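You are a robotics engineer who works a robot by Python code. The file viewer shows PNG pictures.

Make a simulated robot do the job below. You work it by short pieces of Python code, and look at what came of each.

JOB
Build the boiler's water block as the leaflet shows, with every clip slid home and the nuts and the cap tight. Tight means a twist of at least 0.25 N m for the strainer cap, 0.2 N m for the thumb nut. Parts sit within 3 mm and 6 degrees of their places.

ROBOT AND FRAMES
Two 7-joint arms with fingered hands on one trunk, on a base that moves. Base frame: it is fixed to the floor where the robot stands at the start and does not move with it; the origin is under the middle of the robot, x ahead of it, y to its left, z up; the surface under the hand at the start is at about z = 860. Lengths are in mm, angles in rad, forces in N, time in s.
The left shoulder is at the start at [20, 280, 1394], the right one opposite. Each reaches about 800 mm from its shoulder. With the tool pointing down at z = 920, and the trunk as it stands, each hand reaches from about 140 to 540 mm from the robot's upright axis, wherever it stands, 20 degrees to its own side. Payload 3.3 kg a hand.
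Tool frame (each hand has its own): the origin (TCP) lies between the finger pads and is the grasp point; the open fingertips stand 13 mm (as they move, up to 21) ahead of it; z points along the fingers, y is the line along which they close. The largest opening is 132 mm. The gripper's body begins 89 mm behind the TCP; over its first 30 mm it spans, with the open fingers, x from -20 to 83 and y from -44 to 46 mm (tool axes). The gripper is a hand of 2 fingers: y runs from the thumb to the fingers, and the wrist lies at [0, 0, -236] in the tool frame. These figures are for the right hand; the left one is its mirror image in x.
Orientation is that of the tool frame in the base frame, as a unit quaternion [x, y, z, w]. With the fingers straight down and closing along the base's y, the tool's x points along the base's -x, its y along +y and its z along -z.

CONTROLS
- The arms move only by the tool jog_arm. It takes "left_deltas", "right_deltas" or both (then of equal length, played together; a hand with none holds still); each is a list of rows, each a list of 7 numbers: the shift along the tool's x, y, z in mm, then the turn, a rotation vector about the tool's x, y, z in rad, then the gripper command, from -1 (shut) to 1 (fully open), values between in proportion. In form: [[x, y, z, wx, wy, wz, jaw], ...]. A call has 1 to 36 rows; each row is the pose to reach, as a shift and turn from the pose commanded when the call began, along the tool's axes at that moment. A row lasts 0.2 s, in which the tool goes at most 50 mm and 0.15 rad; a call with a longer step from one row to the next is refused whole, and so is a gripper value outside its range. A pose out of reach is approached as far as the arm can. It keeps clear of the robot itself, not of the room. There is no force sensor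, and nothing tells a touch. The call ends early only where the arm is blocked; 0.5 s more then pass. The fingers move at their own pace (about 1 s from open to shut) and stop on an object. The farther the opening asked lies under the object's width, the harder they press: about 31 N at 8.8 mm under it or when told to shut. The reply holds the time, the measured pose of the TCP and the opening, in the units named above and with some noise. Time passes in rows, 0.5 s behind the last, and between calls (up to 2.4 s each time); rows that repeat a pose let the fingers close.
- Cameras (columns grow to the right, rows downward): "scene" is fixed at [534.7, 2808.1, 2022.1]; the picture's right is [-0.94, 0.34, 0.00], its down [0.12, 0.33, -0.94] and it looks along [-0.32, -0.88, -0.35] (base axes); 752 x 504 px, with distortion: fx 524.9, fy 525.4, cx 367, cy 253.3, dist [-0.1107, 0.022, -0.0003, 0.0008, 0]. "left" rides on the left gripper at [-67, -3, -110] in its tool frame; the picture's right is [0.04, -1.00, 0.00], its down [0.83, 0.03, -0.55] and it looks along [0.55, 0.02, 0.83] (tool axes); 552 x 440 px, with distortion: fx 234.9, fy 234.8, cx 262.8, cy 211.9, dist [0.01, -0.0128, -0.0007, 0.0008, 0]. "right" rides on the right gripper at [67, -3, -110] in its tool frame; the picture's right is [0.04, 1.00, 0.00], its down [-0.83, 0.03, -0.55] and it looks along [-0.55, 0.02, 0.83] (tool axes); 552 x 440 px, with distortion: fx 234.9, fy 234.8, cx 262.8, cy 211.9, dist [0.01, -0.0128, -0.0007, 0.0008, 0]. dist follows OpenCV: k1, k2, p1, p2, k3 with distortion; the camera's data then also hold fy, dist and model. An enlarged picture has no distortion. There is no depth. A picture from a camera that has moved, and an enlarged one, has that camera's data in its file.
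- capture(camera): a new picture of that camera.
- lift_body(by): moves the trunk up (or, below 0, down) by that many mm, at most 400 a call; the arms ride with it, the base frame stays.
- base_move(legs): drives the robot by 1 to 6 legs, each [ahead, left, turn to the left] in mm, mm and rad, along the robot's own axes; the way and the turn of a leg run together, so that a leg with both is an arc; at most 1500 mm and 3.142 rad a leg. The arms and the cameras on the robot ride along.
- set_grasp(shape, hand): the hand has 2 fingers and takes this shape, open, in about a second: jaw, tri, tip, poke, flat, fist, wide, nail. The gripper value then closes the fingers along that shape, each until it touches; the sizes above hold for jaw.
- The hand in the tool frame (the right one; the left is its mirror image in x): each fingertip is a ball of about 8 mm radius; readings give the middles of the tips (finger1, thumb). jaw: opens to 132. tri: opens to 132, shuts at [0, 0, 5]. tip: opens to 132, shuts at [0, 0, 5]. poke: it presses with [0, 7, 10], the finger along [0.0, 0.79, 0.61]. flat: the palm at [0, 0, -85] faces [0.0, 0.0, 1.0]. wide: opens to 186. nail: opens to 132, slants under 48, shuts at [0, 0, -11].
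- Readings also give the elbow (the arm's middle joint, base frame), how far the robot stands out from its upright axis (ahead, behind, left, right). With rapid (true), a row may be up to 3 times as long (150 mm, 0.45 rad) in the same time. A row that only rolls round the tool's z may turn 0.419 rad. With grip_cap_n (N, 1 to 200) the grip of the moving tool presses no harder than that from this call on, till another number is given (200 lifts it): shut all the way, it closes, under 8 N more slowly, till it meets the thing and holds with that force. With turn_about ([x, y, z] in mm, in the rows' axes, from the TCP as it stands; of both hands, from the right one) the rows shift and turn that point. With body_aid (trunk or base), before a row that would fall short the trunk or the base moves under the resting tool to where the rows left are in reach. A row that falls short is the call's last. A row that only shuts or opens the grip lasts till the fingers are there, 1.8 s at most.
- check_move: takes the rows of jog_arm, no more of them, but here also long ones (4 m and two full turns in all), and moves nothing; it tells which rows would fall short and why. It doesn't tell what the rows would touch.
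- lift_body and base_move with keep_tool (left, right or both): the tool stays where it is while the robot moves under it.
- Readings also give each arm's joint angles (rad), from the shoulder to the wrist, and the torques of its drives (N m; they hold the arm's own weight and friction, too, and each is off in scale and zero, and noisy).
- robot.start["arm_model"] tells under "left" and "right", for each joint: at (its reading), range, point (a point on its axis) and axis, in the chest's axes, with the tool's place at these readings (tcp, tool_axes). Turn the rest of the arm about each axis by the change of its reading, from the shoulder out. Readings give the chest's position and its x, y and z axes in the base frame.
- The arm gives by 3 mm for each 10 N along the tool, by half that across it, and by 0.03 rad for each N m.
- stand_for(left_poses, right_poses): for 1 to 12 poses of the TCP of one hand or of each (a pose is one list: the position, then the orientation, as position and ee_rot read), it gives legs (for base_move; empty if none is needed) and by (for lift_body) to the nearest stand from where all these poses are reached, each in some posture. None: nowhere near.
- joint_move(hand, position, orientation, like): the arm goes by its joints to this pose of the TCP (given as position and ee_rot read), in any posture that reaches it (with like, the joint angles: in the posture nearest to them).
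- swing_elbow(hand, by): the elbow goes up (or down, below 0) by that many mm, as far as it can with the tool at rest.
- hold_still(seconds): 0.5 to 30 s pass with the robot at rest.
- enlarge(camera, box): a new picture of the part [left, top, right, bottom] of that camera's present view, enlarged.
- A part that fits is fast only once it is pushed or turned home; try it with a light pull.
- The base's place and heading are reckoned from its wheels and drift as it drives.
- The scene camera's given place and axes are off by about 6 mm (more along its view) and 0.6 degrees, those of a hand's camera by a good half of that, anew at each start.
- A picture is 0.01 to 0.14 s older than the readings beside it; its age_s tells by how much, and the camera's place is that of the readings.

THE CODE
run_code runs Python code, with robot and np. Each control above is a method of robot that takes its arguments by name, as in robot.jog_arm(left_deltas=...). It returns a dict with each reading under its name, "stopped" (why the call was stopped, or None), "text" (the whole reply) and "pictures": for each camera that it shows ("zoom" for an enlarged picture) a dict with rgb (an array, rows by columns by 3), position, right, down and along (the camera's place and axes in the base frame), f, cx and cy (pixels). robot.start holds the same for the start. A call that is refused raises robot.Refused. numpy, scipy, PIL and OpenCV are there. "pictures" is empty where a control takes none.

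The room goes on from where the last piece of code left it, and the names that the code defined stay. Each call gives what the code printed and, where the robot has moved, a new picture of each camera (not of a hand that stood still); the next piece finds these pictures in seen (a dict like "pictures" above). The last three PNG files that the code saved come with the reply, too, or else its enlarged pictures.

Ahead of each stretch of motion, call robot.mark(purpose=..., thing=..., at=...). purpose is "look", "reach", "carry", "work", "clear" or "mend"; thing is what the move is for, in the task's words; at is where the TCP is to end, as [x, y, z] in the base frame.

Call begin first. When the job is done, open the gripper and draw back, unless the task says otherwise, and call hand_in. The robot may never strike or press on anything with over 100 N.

Request:
begin()

```text
The code runs in /workdir/runs/start0.
t: 0.0
left_position: [346.6, 8.6, 1204.1]
left_ee_rot: [0.0, 1.0, 0.0, -0.001]
left_width: 131.8
left_shape: jaw
left_fingertips: [[-0.3, 74.5, 5.1], [-0.2, -74.4, 5.9]]
left_joint angles: [2.377, -0.23, -2.182, 1.597, -0.71, 0.757, -1.22]
left_joint torques: [10.47, 5.37, 2.45, -3.11, -0.02, -0.06, -0.02]
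left_elbow: [225.2, 191.5, 1581.2]
right_position: [320.7, -348.4, 1191.1]
right_ee_rot: [0.001, 1.0, 0.0, 0.0]
right_width: 132.0
right_shape: jaw
right_fingertips: [[-0.1, 74.0, 5.0], [0.6, -73.8, 5.3]]
right_joint angles: [-0.651, 2.316, 0.75, 2.164, -1.189, 0.431, 1.175]
right_joint torques: [9.16, 4.99, 3.31, -2.39, -0.13, 0.1, -0.01]
right_elbow: [164.5, -482.1, 1550.4]
trunk travel left (down, up): [-675.0, 86.0]
robot x, y, heading: [0.9, 3.3, -0.003]
stands out: [438.0, 280.0, 340.0, 557.0]
chest position: [4.2, -3.0, 1393.0]
chest axes: [[1.0, 0.0, -0.0044], [0.0, 1.0, 0.0019], [0.0044, -0.0019, 1.0]]
at 0 s; pictures: scene, right, left
```

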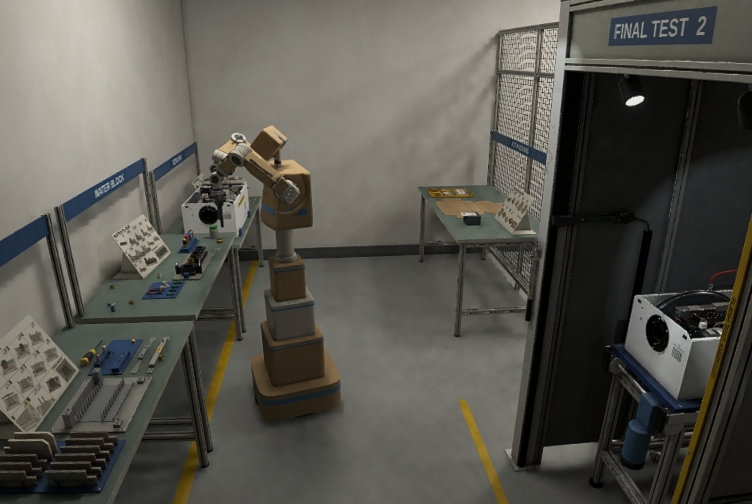

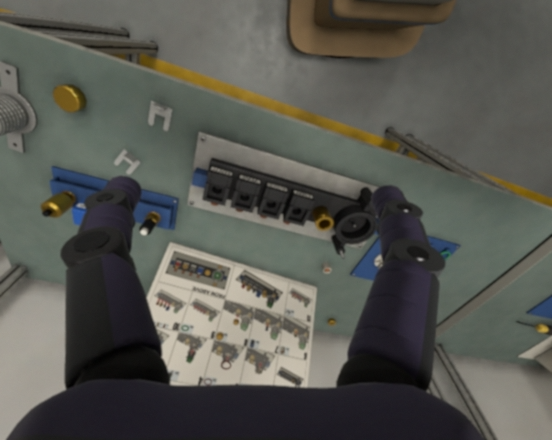

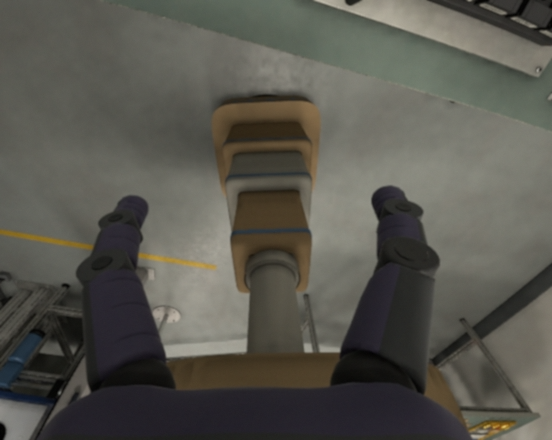

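```python
import pprint
s=robot.start
print({k:(v if k not in('pictures','text') else '...') for k,v in s.items()})
for c,p in s['pictures'].items():
    print(c,{k:(v if k!='rgb' else v.shape) for k,v in p.items()})
from PIL import Image
def save(p,name,scale=1):
    im=Image.fromarray(np.asarray(p['rgb']).astype(np.uint8))
    if scale!=1: im=im.resize((int(im.width*scale),int(im.height*scale)),Image.LANCZOS)
    im.save(name)
r=robot.enlarge(camera='right',box=[140,230,330,400]); save(r['pictures']['zoom'],'a.png'); print({k:(v if k!='rgb' else v.shape) for k,v in r['pictures']['zoom'].items()})
r=robot.enlarge(camera='scene',box=[80,170,270,330]); save(r['pictures']['zoom'],'b.png')
r=robot.enlarge(camera='scene',box=[105,208,180,283]); save(r['pictures']['zoom'],'c.png')
```

```text
{'stopped': None, 'text': '...', 't': 0.0, 'left_position': [346.6, 8.6, 1204.1], 'left_ee_rot': [0.0, 1.0, 0.0, -0.001], 'left_width': 131.8, 'left_shape': 'jaw', 'left_fingertips': [[-0.3, 74.5, 5.1], [-0.2, -74.4, 5.9]], 'left_joint angles': [2.377, -0.23, -2.182, 1.597, -0.71, 0.757, -1.22], 'left_joint torques': [10.47, 5.37, 2.45, -3.11, -0.02, -0.06, -0.02], 'left_elbow': [225.2, 191.5, 1581.2], 'right_position': [320.7, -348.4, 1191.1], 'right_ee_rot': [0.001, 1.0, 0.0, 0.0], 'right_width': 132.0, 'right_shape': 'jaw', 'right_fingertips': [[-0.1, 74.0, 5.0], [0.6, -73.8, 5.3]], 'right_joint angles': [-0.651, 2.316, 0.75, 2.164, -1.189, 0.431, 1.175], 'right_joint torques': [9.16, 4.99, 3.31, -2.39, -0.13, 0.1, -0.01], 'right_elbow': [164.5, -482.1, 1550.4], 'trunk travel left (down, up)': [-675.0, 86.0], 'robot x, y, heading': [0.9, 3.3, -0.003], 'stands out': [438.0, 280.0, 340.0, 557.0], 'chest position': [4.2, -3.0, 1393.0], 'chest axes': [[1.0, 0.0, -0.0044], [0.0, 1.0, 0.0019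], [0.0044, -0.0019, 1.0]], 'pictures': '...', 'arm_model': {'left': {'at': [2.37784, -0.23108, -2.18149, 1.59645, -0.70983, 0.75712, -1.21999], 'range': [[-1.15192, 2.96706], [-0.40143, 2.56563], [-2.56563, 2.56563], [0.03491, 2.51327], [-1.46608, 1.46608], [-2.00713, 2.00713], [-3.00197, 3.00197]], 'point': [[15.5, 216.8, 0.6], [15.5, 282.8, 0.4], [74.2, 262.9, 62.1], [219.0, 193.9, 190.9], [291.5, 30.0, 102.0], [337.5, 13.2, 50.9], [337.8, 13.0, -4.1]], 'axis': [[0.0, -1.0, 0.0019], [-0.7245, 0.0013, 0.6893], [-0.671, 0.2277, -0.7056], [0.684, 0.5574, -0.4706], [-0.6781, 0.2481, -0.6918], [0.3437, 0.9391, -0.0001], [-0.0063, 0.0024, 1.0]], 'slides': [False, False, False, False, False, False, False], 'tcp': [338.9, 12.6, -185.4], 'tool_axes': [[-1.0, -0.0001, -0.0063], [0.0, 1.0, -0.0024], [0.0063, -0.0024, -1.0]]}, 'right': {'at': [-0.65188, 2.31588, 0.75102, 2.16351, -1.18805, 0.43179, 1.17426], 'range': [[-1.15192, 2.96706], [-0.40143, 2.56563], [-2.56563, 2.56563], [0.03491, 2.51327], [-1.46608, 1.46608], [-2.00713, 2.00713], [-3.00197, 3.00197]], 'point': [[15.5, -211.6, 1.4], [15.5, -277.6, 1.5], [51.3, -341.7, 48.8], [159.9, -478.2, 158.0], [283.6, -331.0, 103.1], [311.4, -342.6, 39.1], [311.8, -342.8, -15.9]], 'axis': [[0.0, -1.0, 0.0019], [-0.7969, 0.0011, 0.6041], [0.4096, -0.734, 0.5417], [-0.2193, 0.4972, 0.8395], [0.8344, -0.3503, 0.4254], [0.3871, 0.922, -0.0001], [0.007, -0.003, -1.0]], 'slides': [False, False, False, False, False, False, False], 'tcp': [313.1, -343.4, -197.3], 'tool_axes': [[-1.0, 0.001, -0.007], [0.001, 1.0, -0.003], [0.007, -0.003, -1.0]]}}}
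scene {'position': array([ 534.7, 2808.1, 2022.1]), 'right': array([-0.9399,  0.3415,  0.    ]), 'down': array([ 0.1207,  0.3323, -0.9354]), 'along': array([-0.3194, -0.8792, -0.3536]), 'f': 524.9, 'cx': 367.0, 'cy': 253.3, 'fy': 525.4, 'dist': array([-0.1107,  0.022 , -0.0003,  0.0008,  0.    ]), 'model': 'radial', 'age_s': 0.1, 'rgb': (504, 752, 3)}
right {'position': array([ 253.6, -349.4, 1301.2]), 'right': array([-3.930e-02,  9.992e-01,  7.000e-04]), 'down': array([0.8344, 0.0324, 0.5503]), 'along': array([ 0.5498,  0.0223, -0.835 ]), 'f': 234.9, 'cx': 262.8, 'cy': 211.9, 'fy': 234.8, 'dist': array([ 0.01  , -0.0128, -0.0007,  0.0008,  0.    ]), 'model': 'radial', 'age_s': 0.109, 'rgb': (440, 552, 3)}
left {'position': array([ 414.3,    5.8, 1313.5]), 'right': array([-4.110e-02, -9.992e-01, -4.000e-04]), 'down': array([-0.8317,  0.034 ,  0.5542]), 'along': array([-0.5536,  0.0231, -0.8324]), 'f': 234.9, 'cx': 262.8, 'cy': 211.9, 'fy': 234.8, 'dist': array([ 0.01  , -0.0128, -0.0007,  0.0008,  0.    ]), 'model': 'radial', 'age_s': 0.107, 'rgb': (440, 552, 3)}
{'position': array([ 253.6, -349.4, 1301.2]), 'right': array([-3.930e-02,  9.992e-01,  7.000e-04]), 'down': array([0.8344, 0.0324, 0.5503]), 'along': array([ 0.5498,  0.0223, -0.835 ]), 'f': 608.8, 'cx': 348.8, 'cy': -47.0, 'age_s': 0.109, 'rgb': (443, 552, 3)}
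at 0 s; pictures: a.png, b.png, c.png
```

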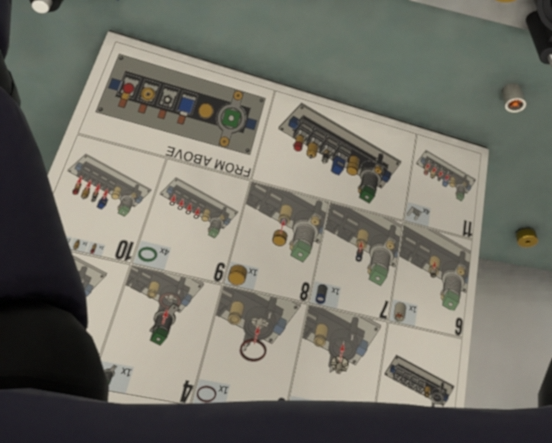

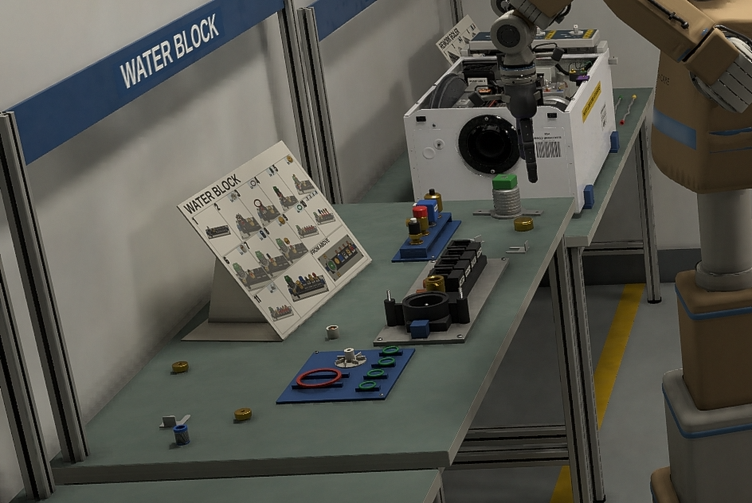

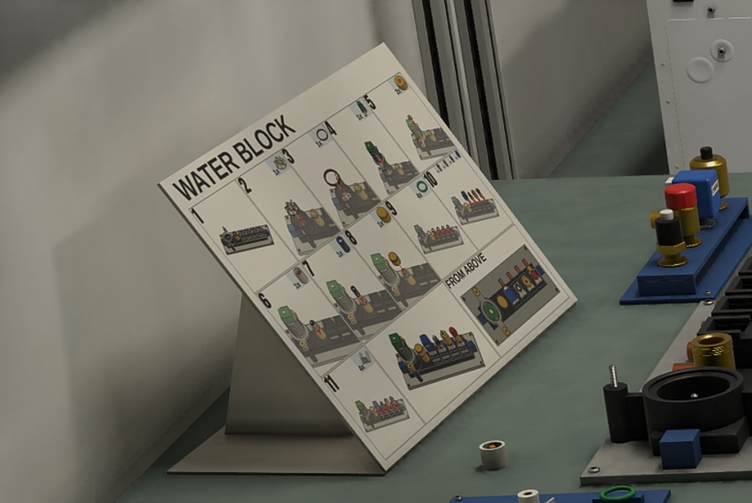

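```python
def zoom(cam,box,name=None,scale=1,rot=False):
    r=robot.enlarge(camera=cam,box=[int(b) for b in box]); p=r['pictures']['zoom']
    if name:
        im=Image.fromarray(np.asarray(p['rgb']).astype(np.uint8))
        if scale!=1: im=im.resize((int(im.width*scale),int(im.height*scale)),Image.LANCZOS)
        if rot: im=im.rotate(180)
        im.save(name)
    return p
zoom('right',[160,235,252,308],'a.png',2,True)
zoom('right',[230,255,322,328],'b.png',2,True)
zoom('right',[225,315,317,388],'c.png',2,True)
```

```text
at 0 s; pictures: a.png, b.png, c.png
```

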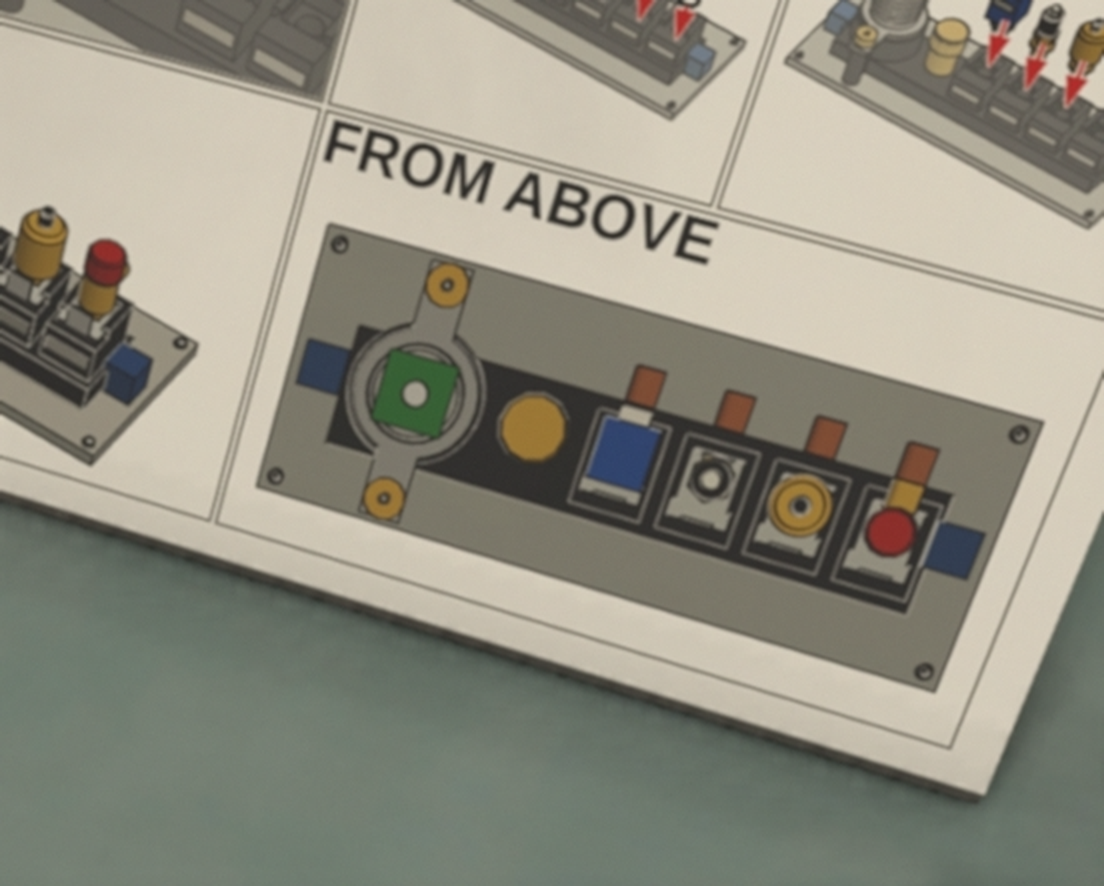

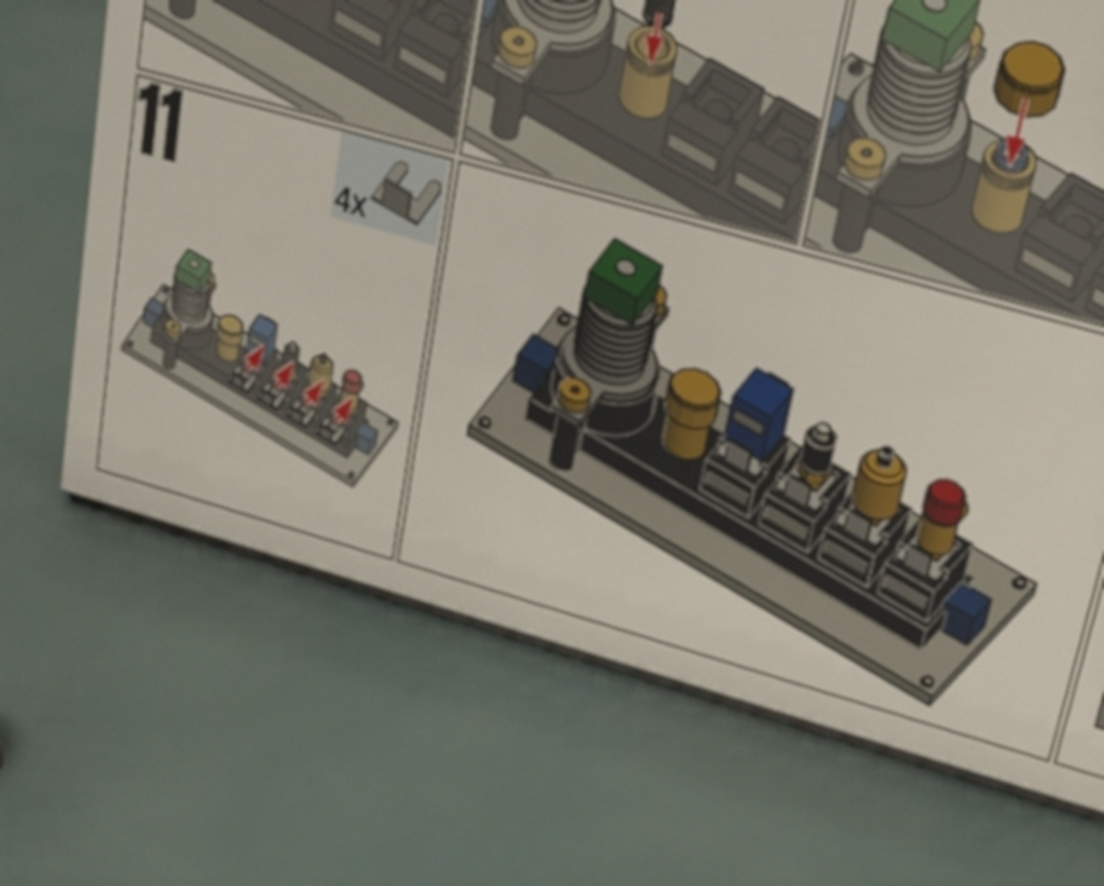

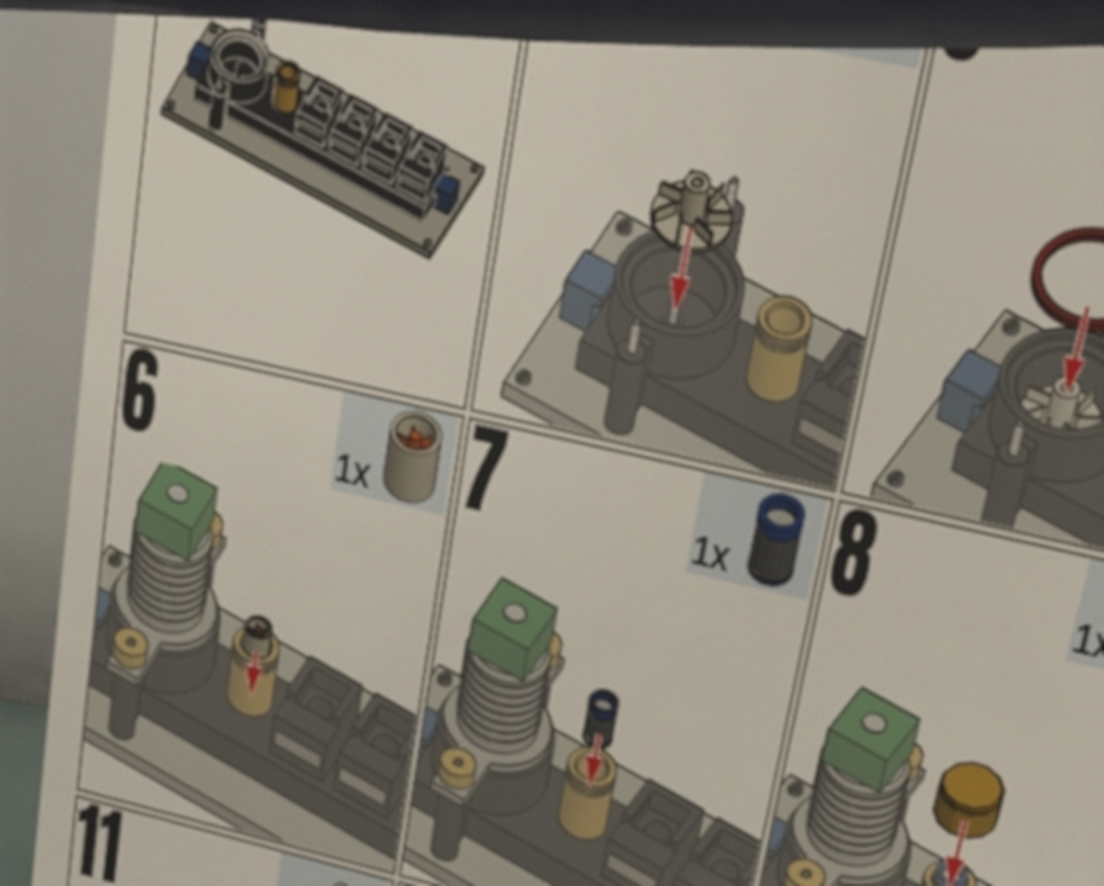

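```python
zoom('right',[150,285,242,358],'a.png',2,True)
zoom('right',[155,325,247,398],'b.png',2,True)
zoom('scene',[110,213,173,260],'c.png',2)
```

```text
at 0 s; pictures: a.png, b.png, c.png
```

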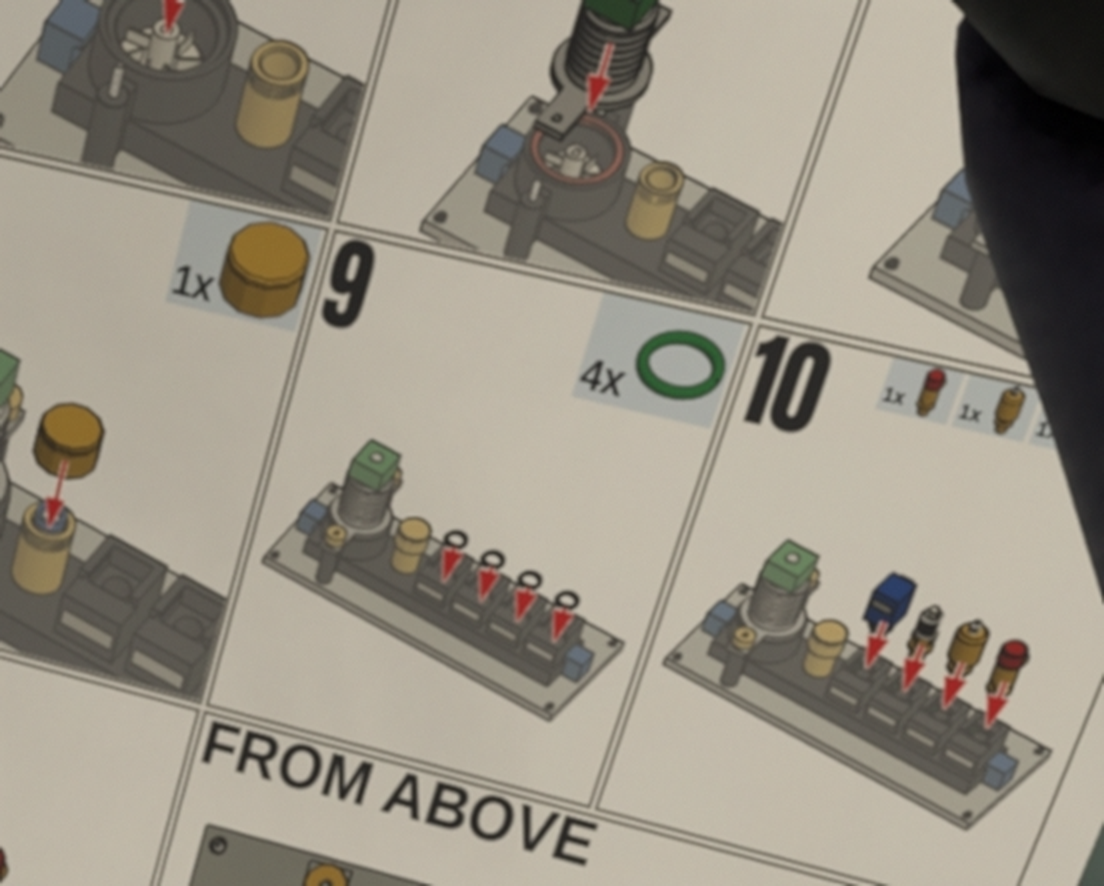

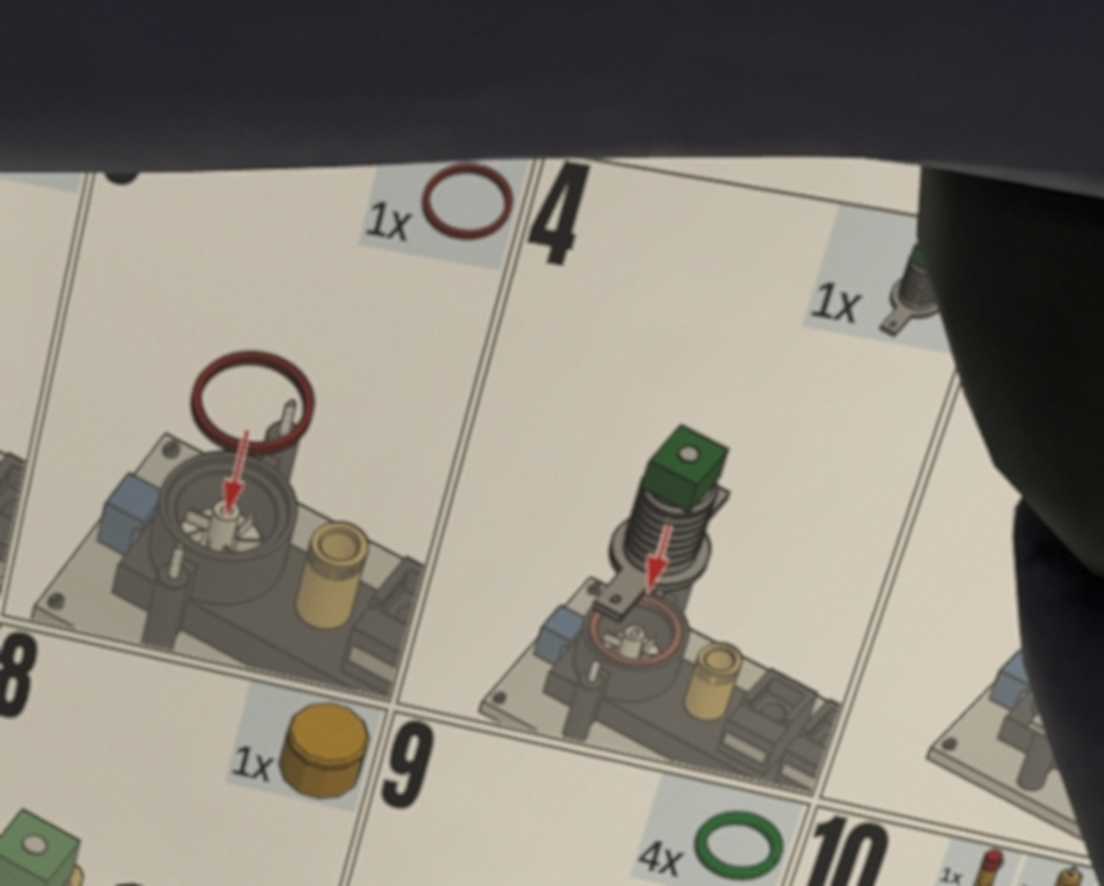

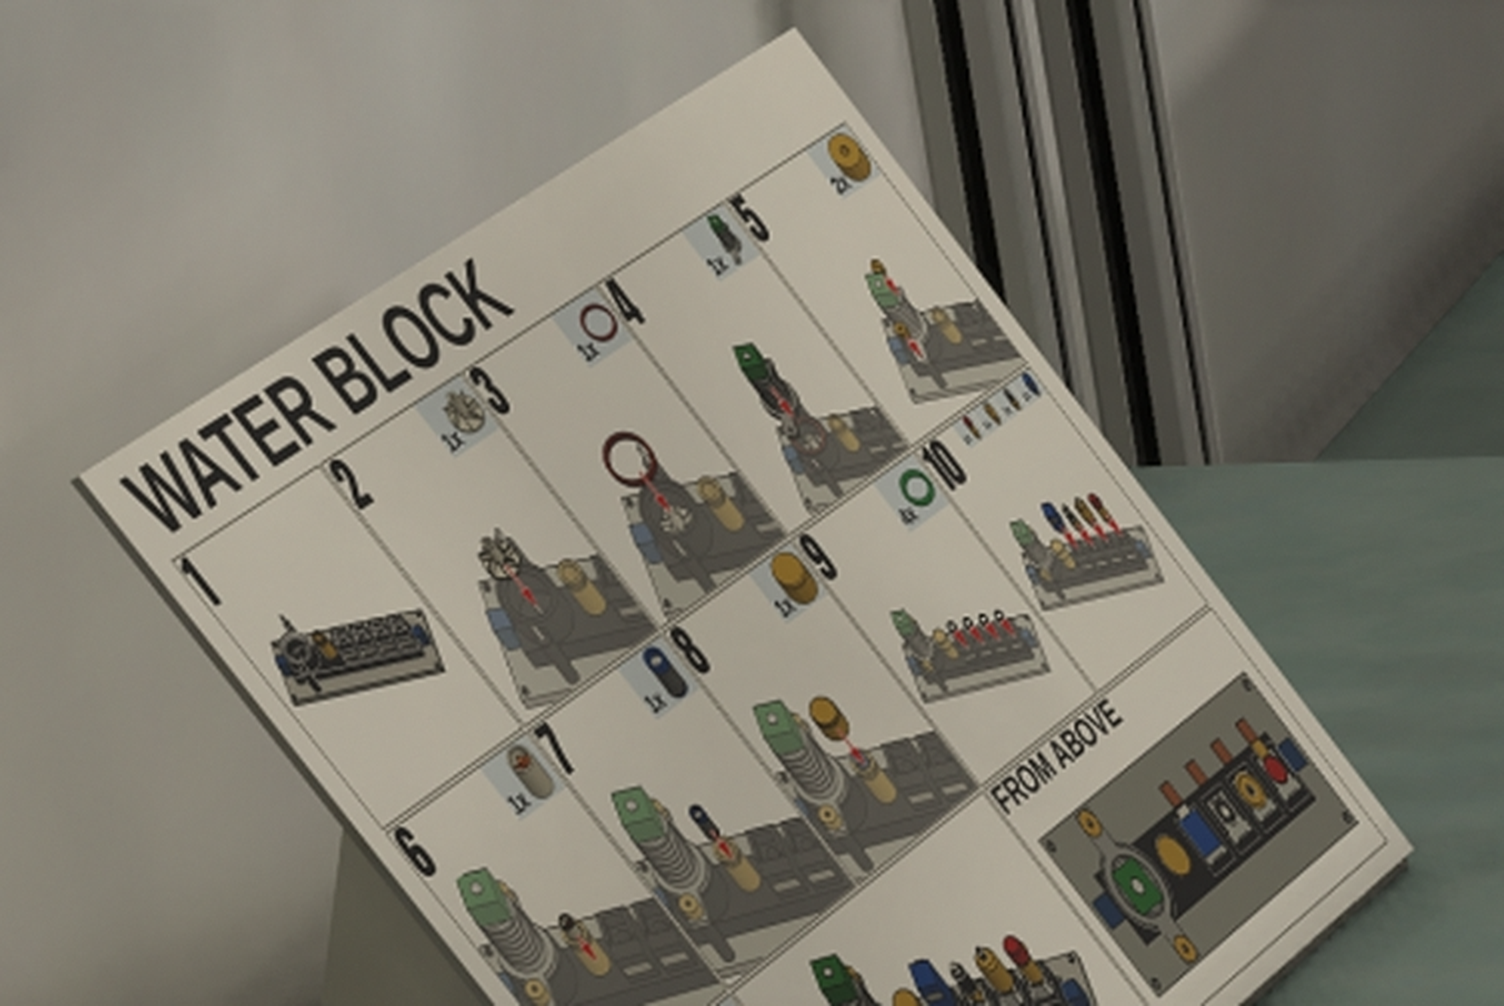

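```python
zoom('right',[185,125,385,275],'a.png',2,True)
zoom('right',[0,50,200,250],'b.png',2,True)
zoom('right',[310,170,490,340],'c.png',2,True)
```

```text
at 0 s; pictures: a.png, b.png, c.png
```

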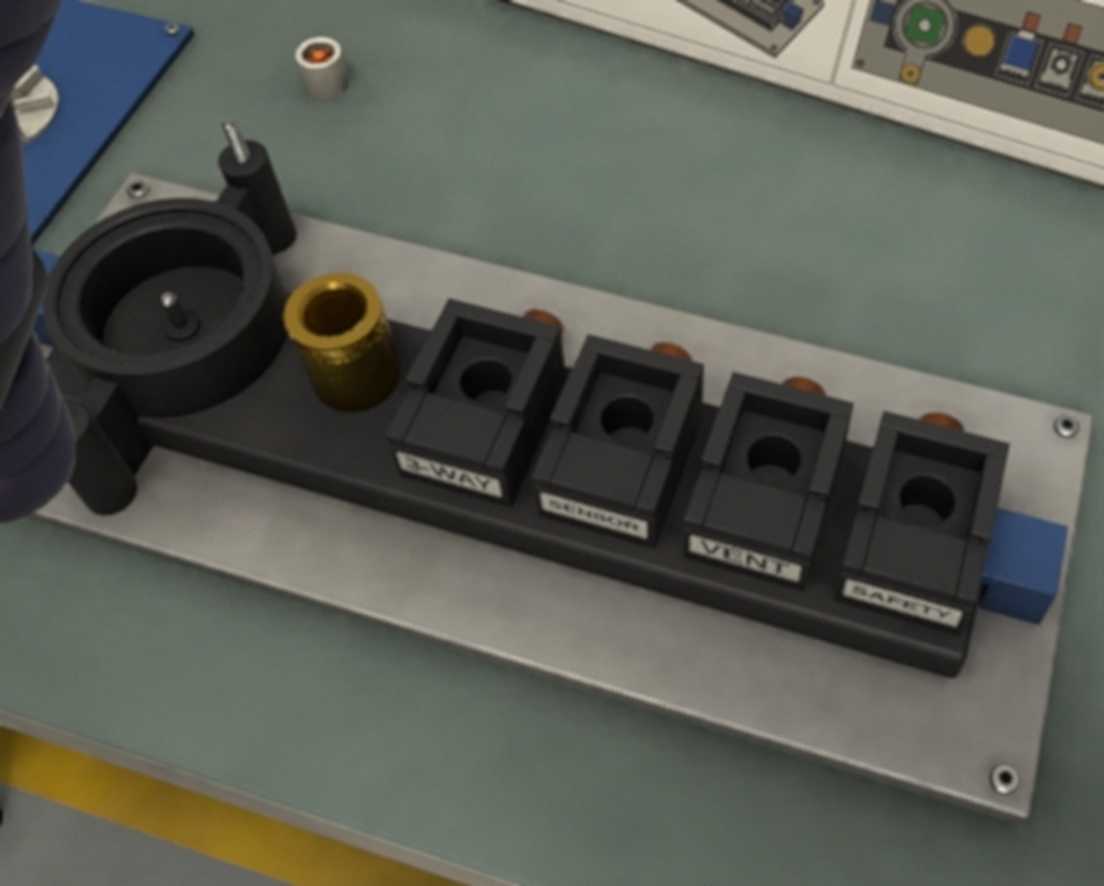

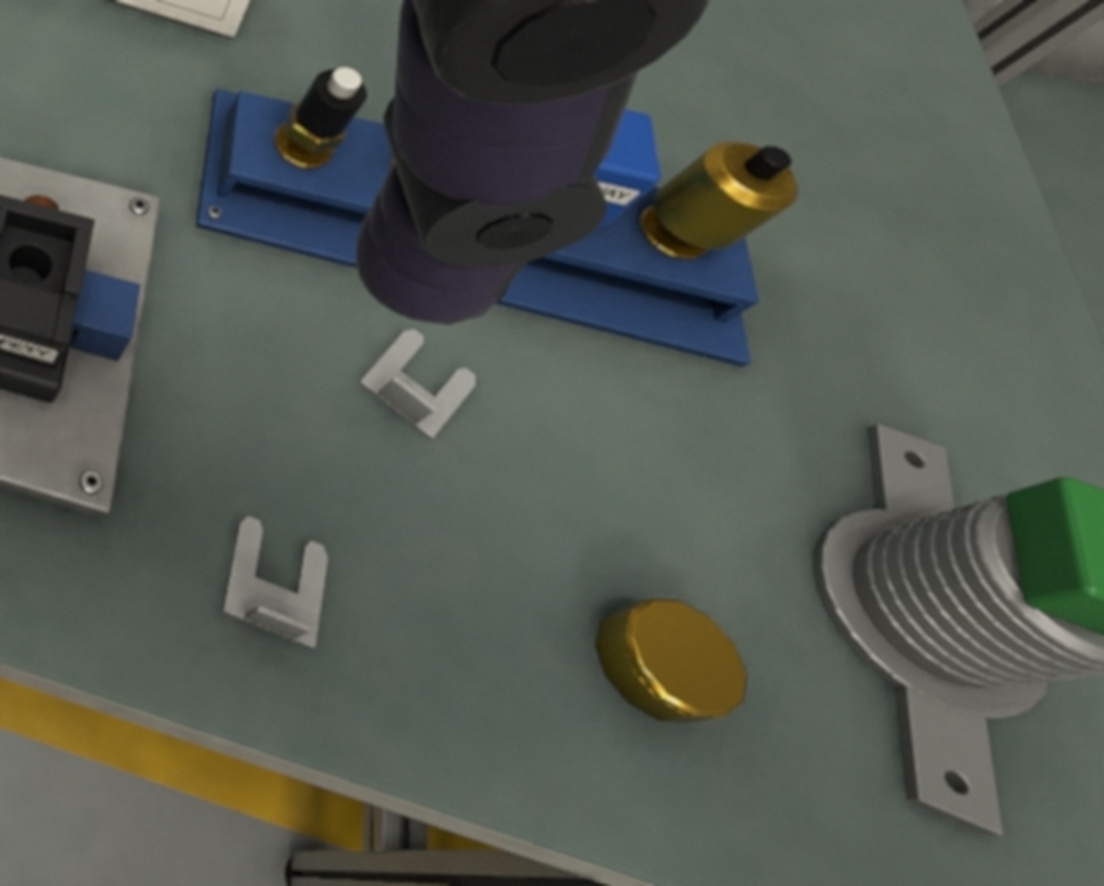

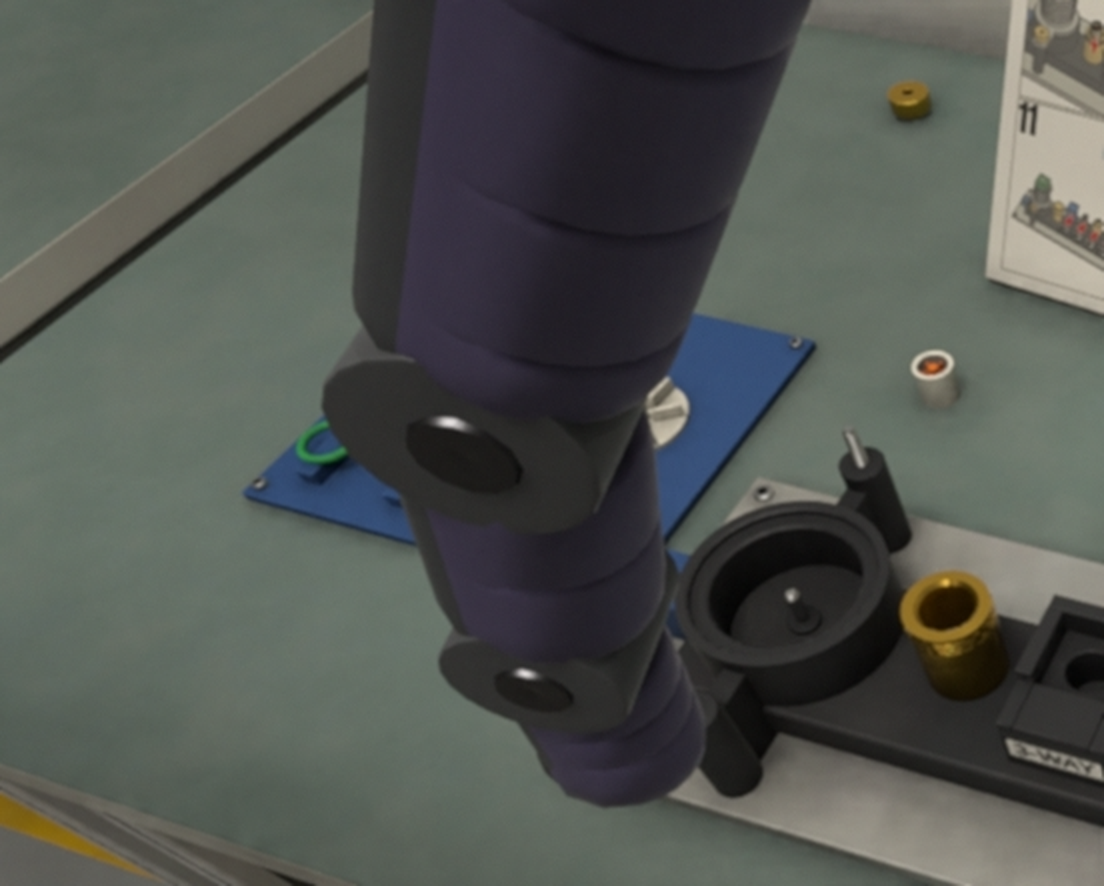

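```python
zoom('scene',[95,270,190,325],'a.png',2)
zoom('scene',[160,235,225,285],'b.png',2)
zoom('scene',[170,215,235,260],'c.png',2)
```

```text
at 0 s; pictures: a.png, b.png, c.png
```

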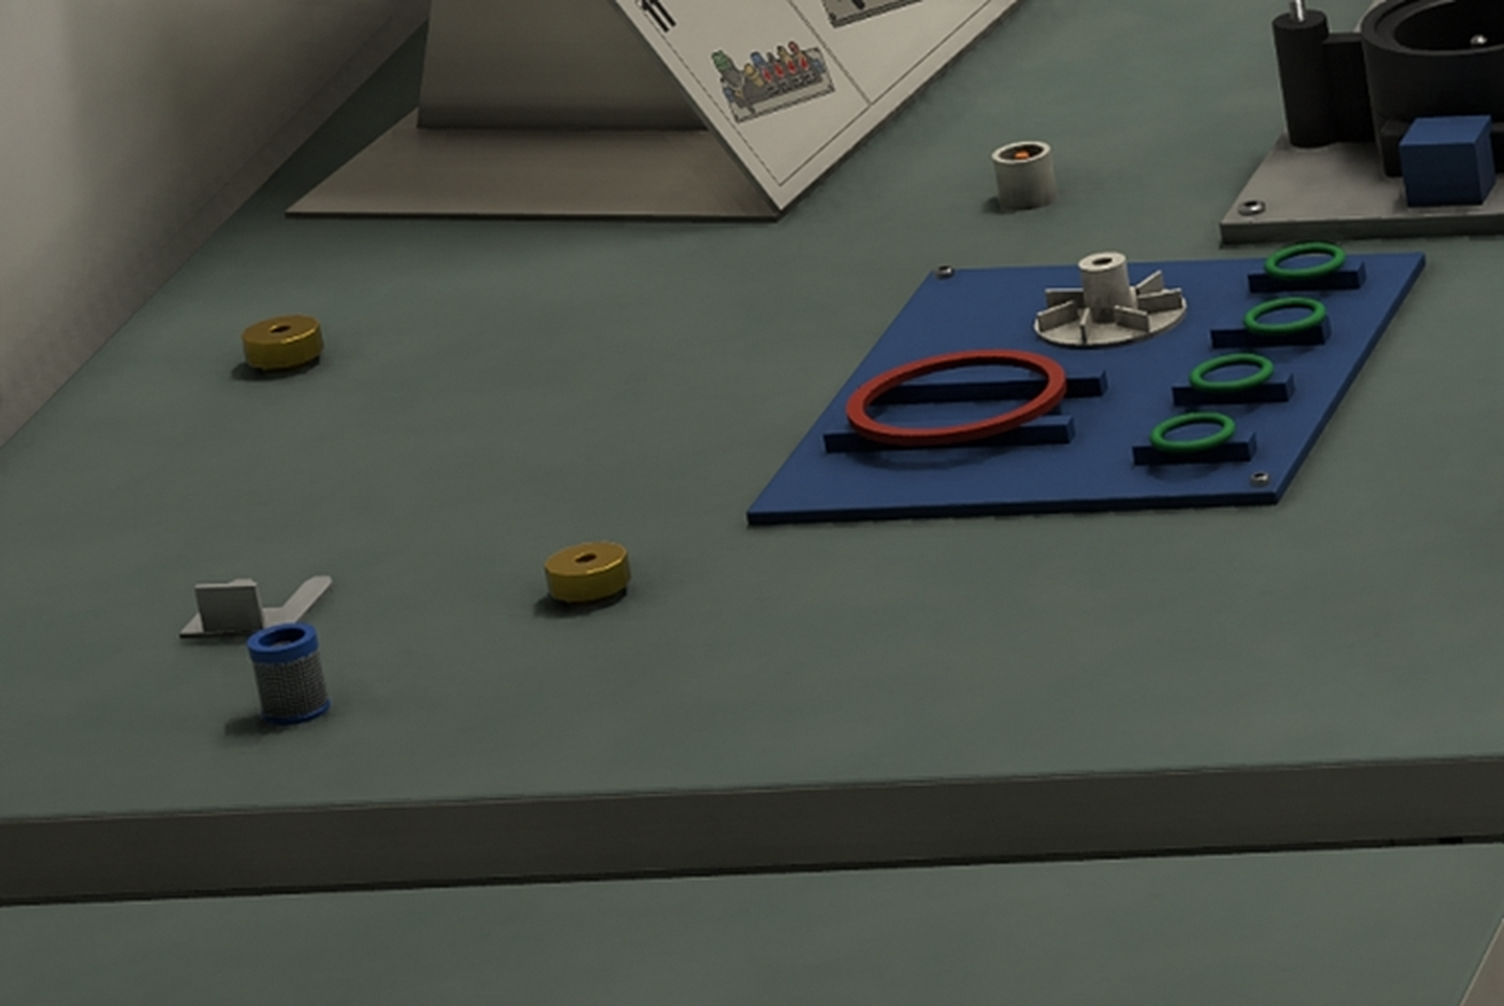

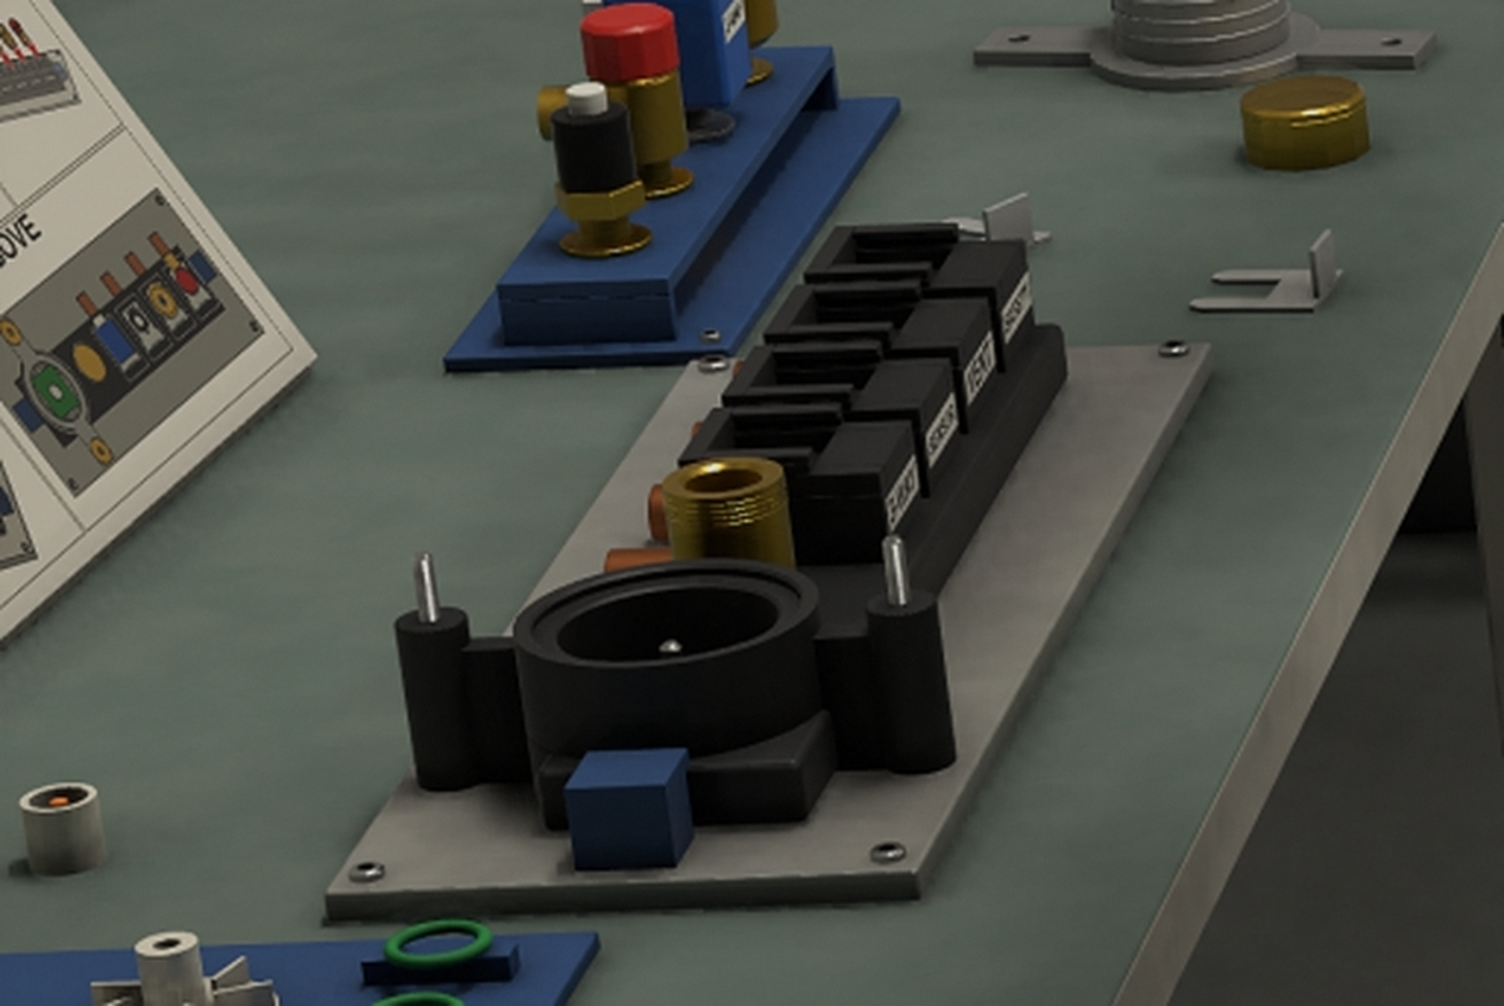

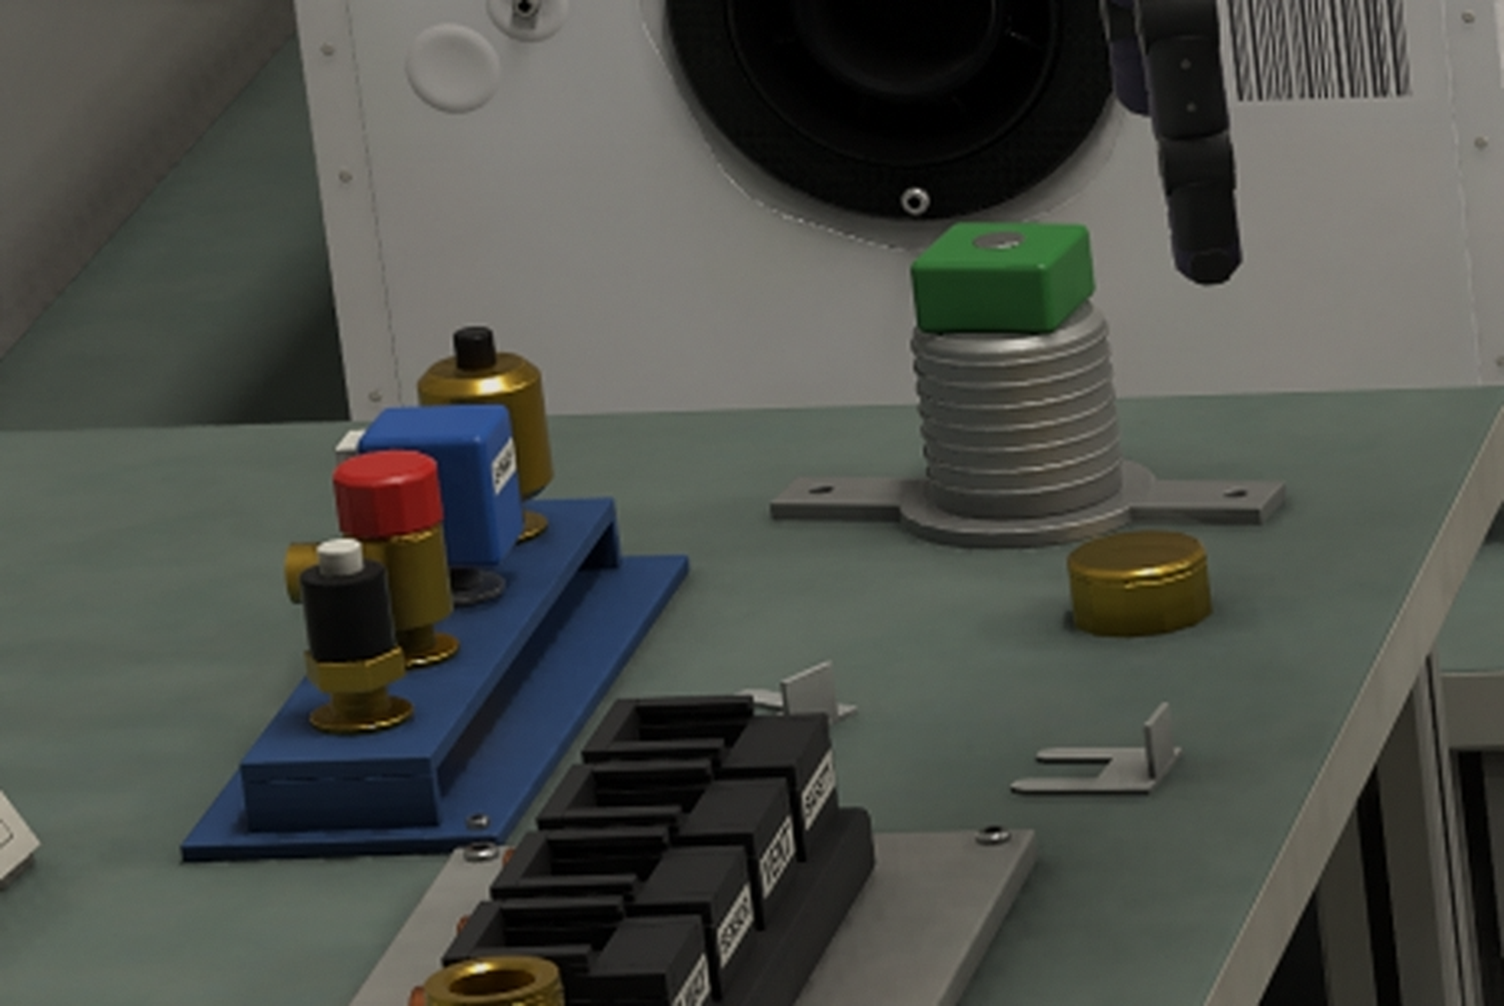

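```python
zoom('scene',[130,205,250,285],'a.png',2)
zoom('right',[0,150,200,350],'b.png',2,True)
zoom('right',[400,170,552,380],'c.png',2,True)
```

```text
at 0 s; pictures: a.png, b.png, c.png
```

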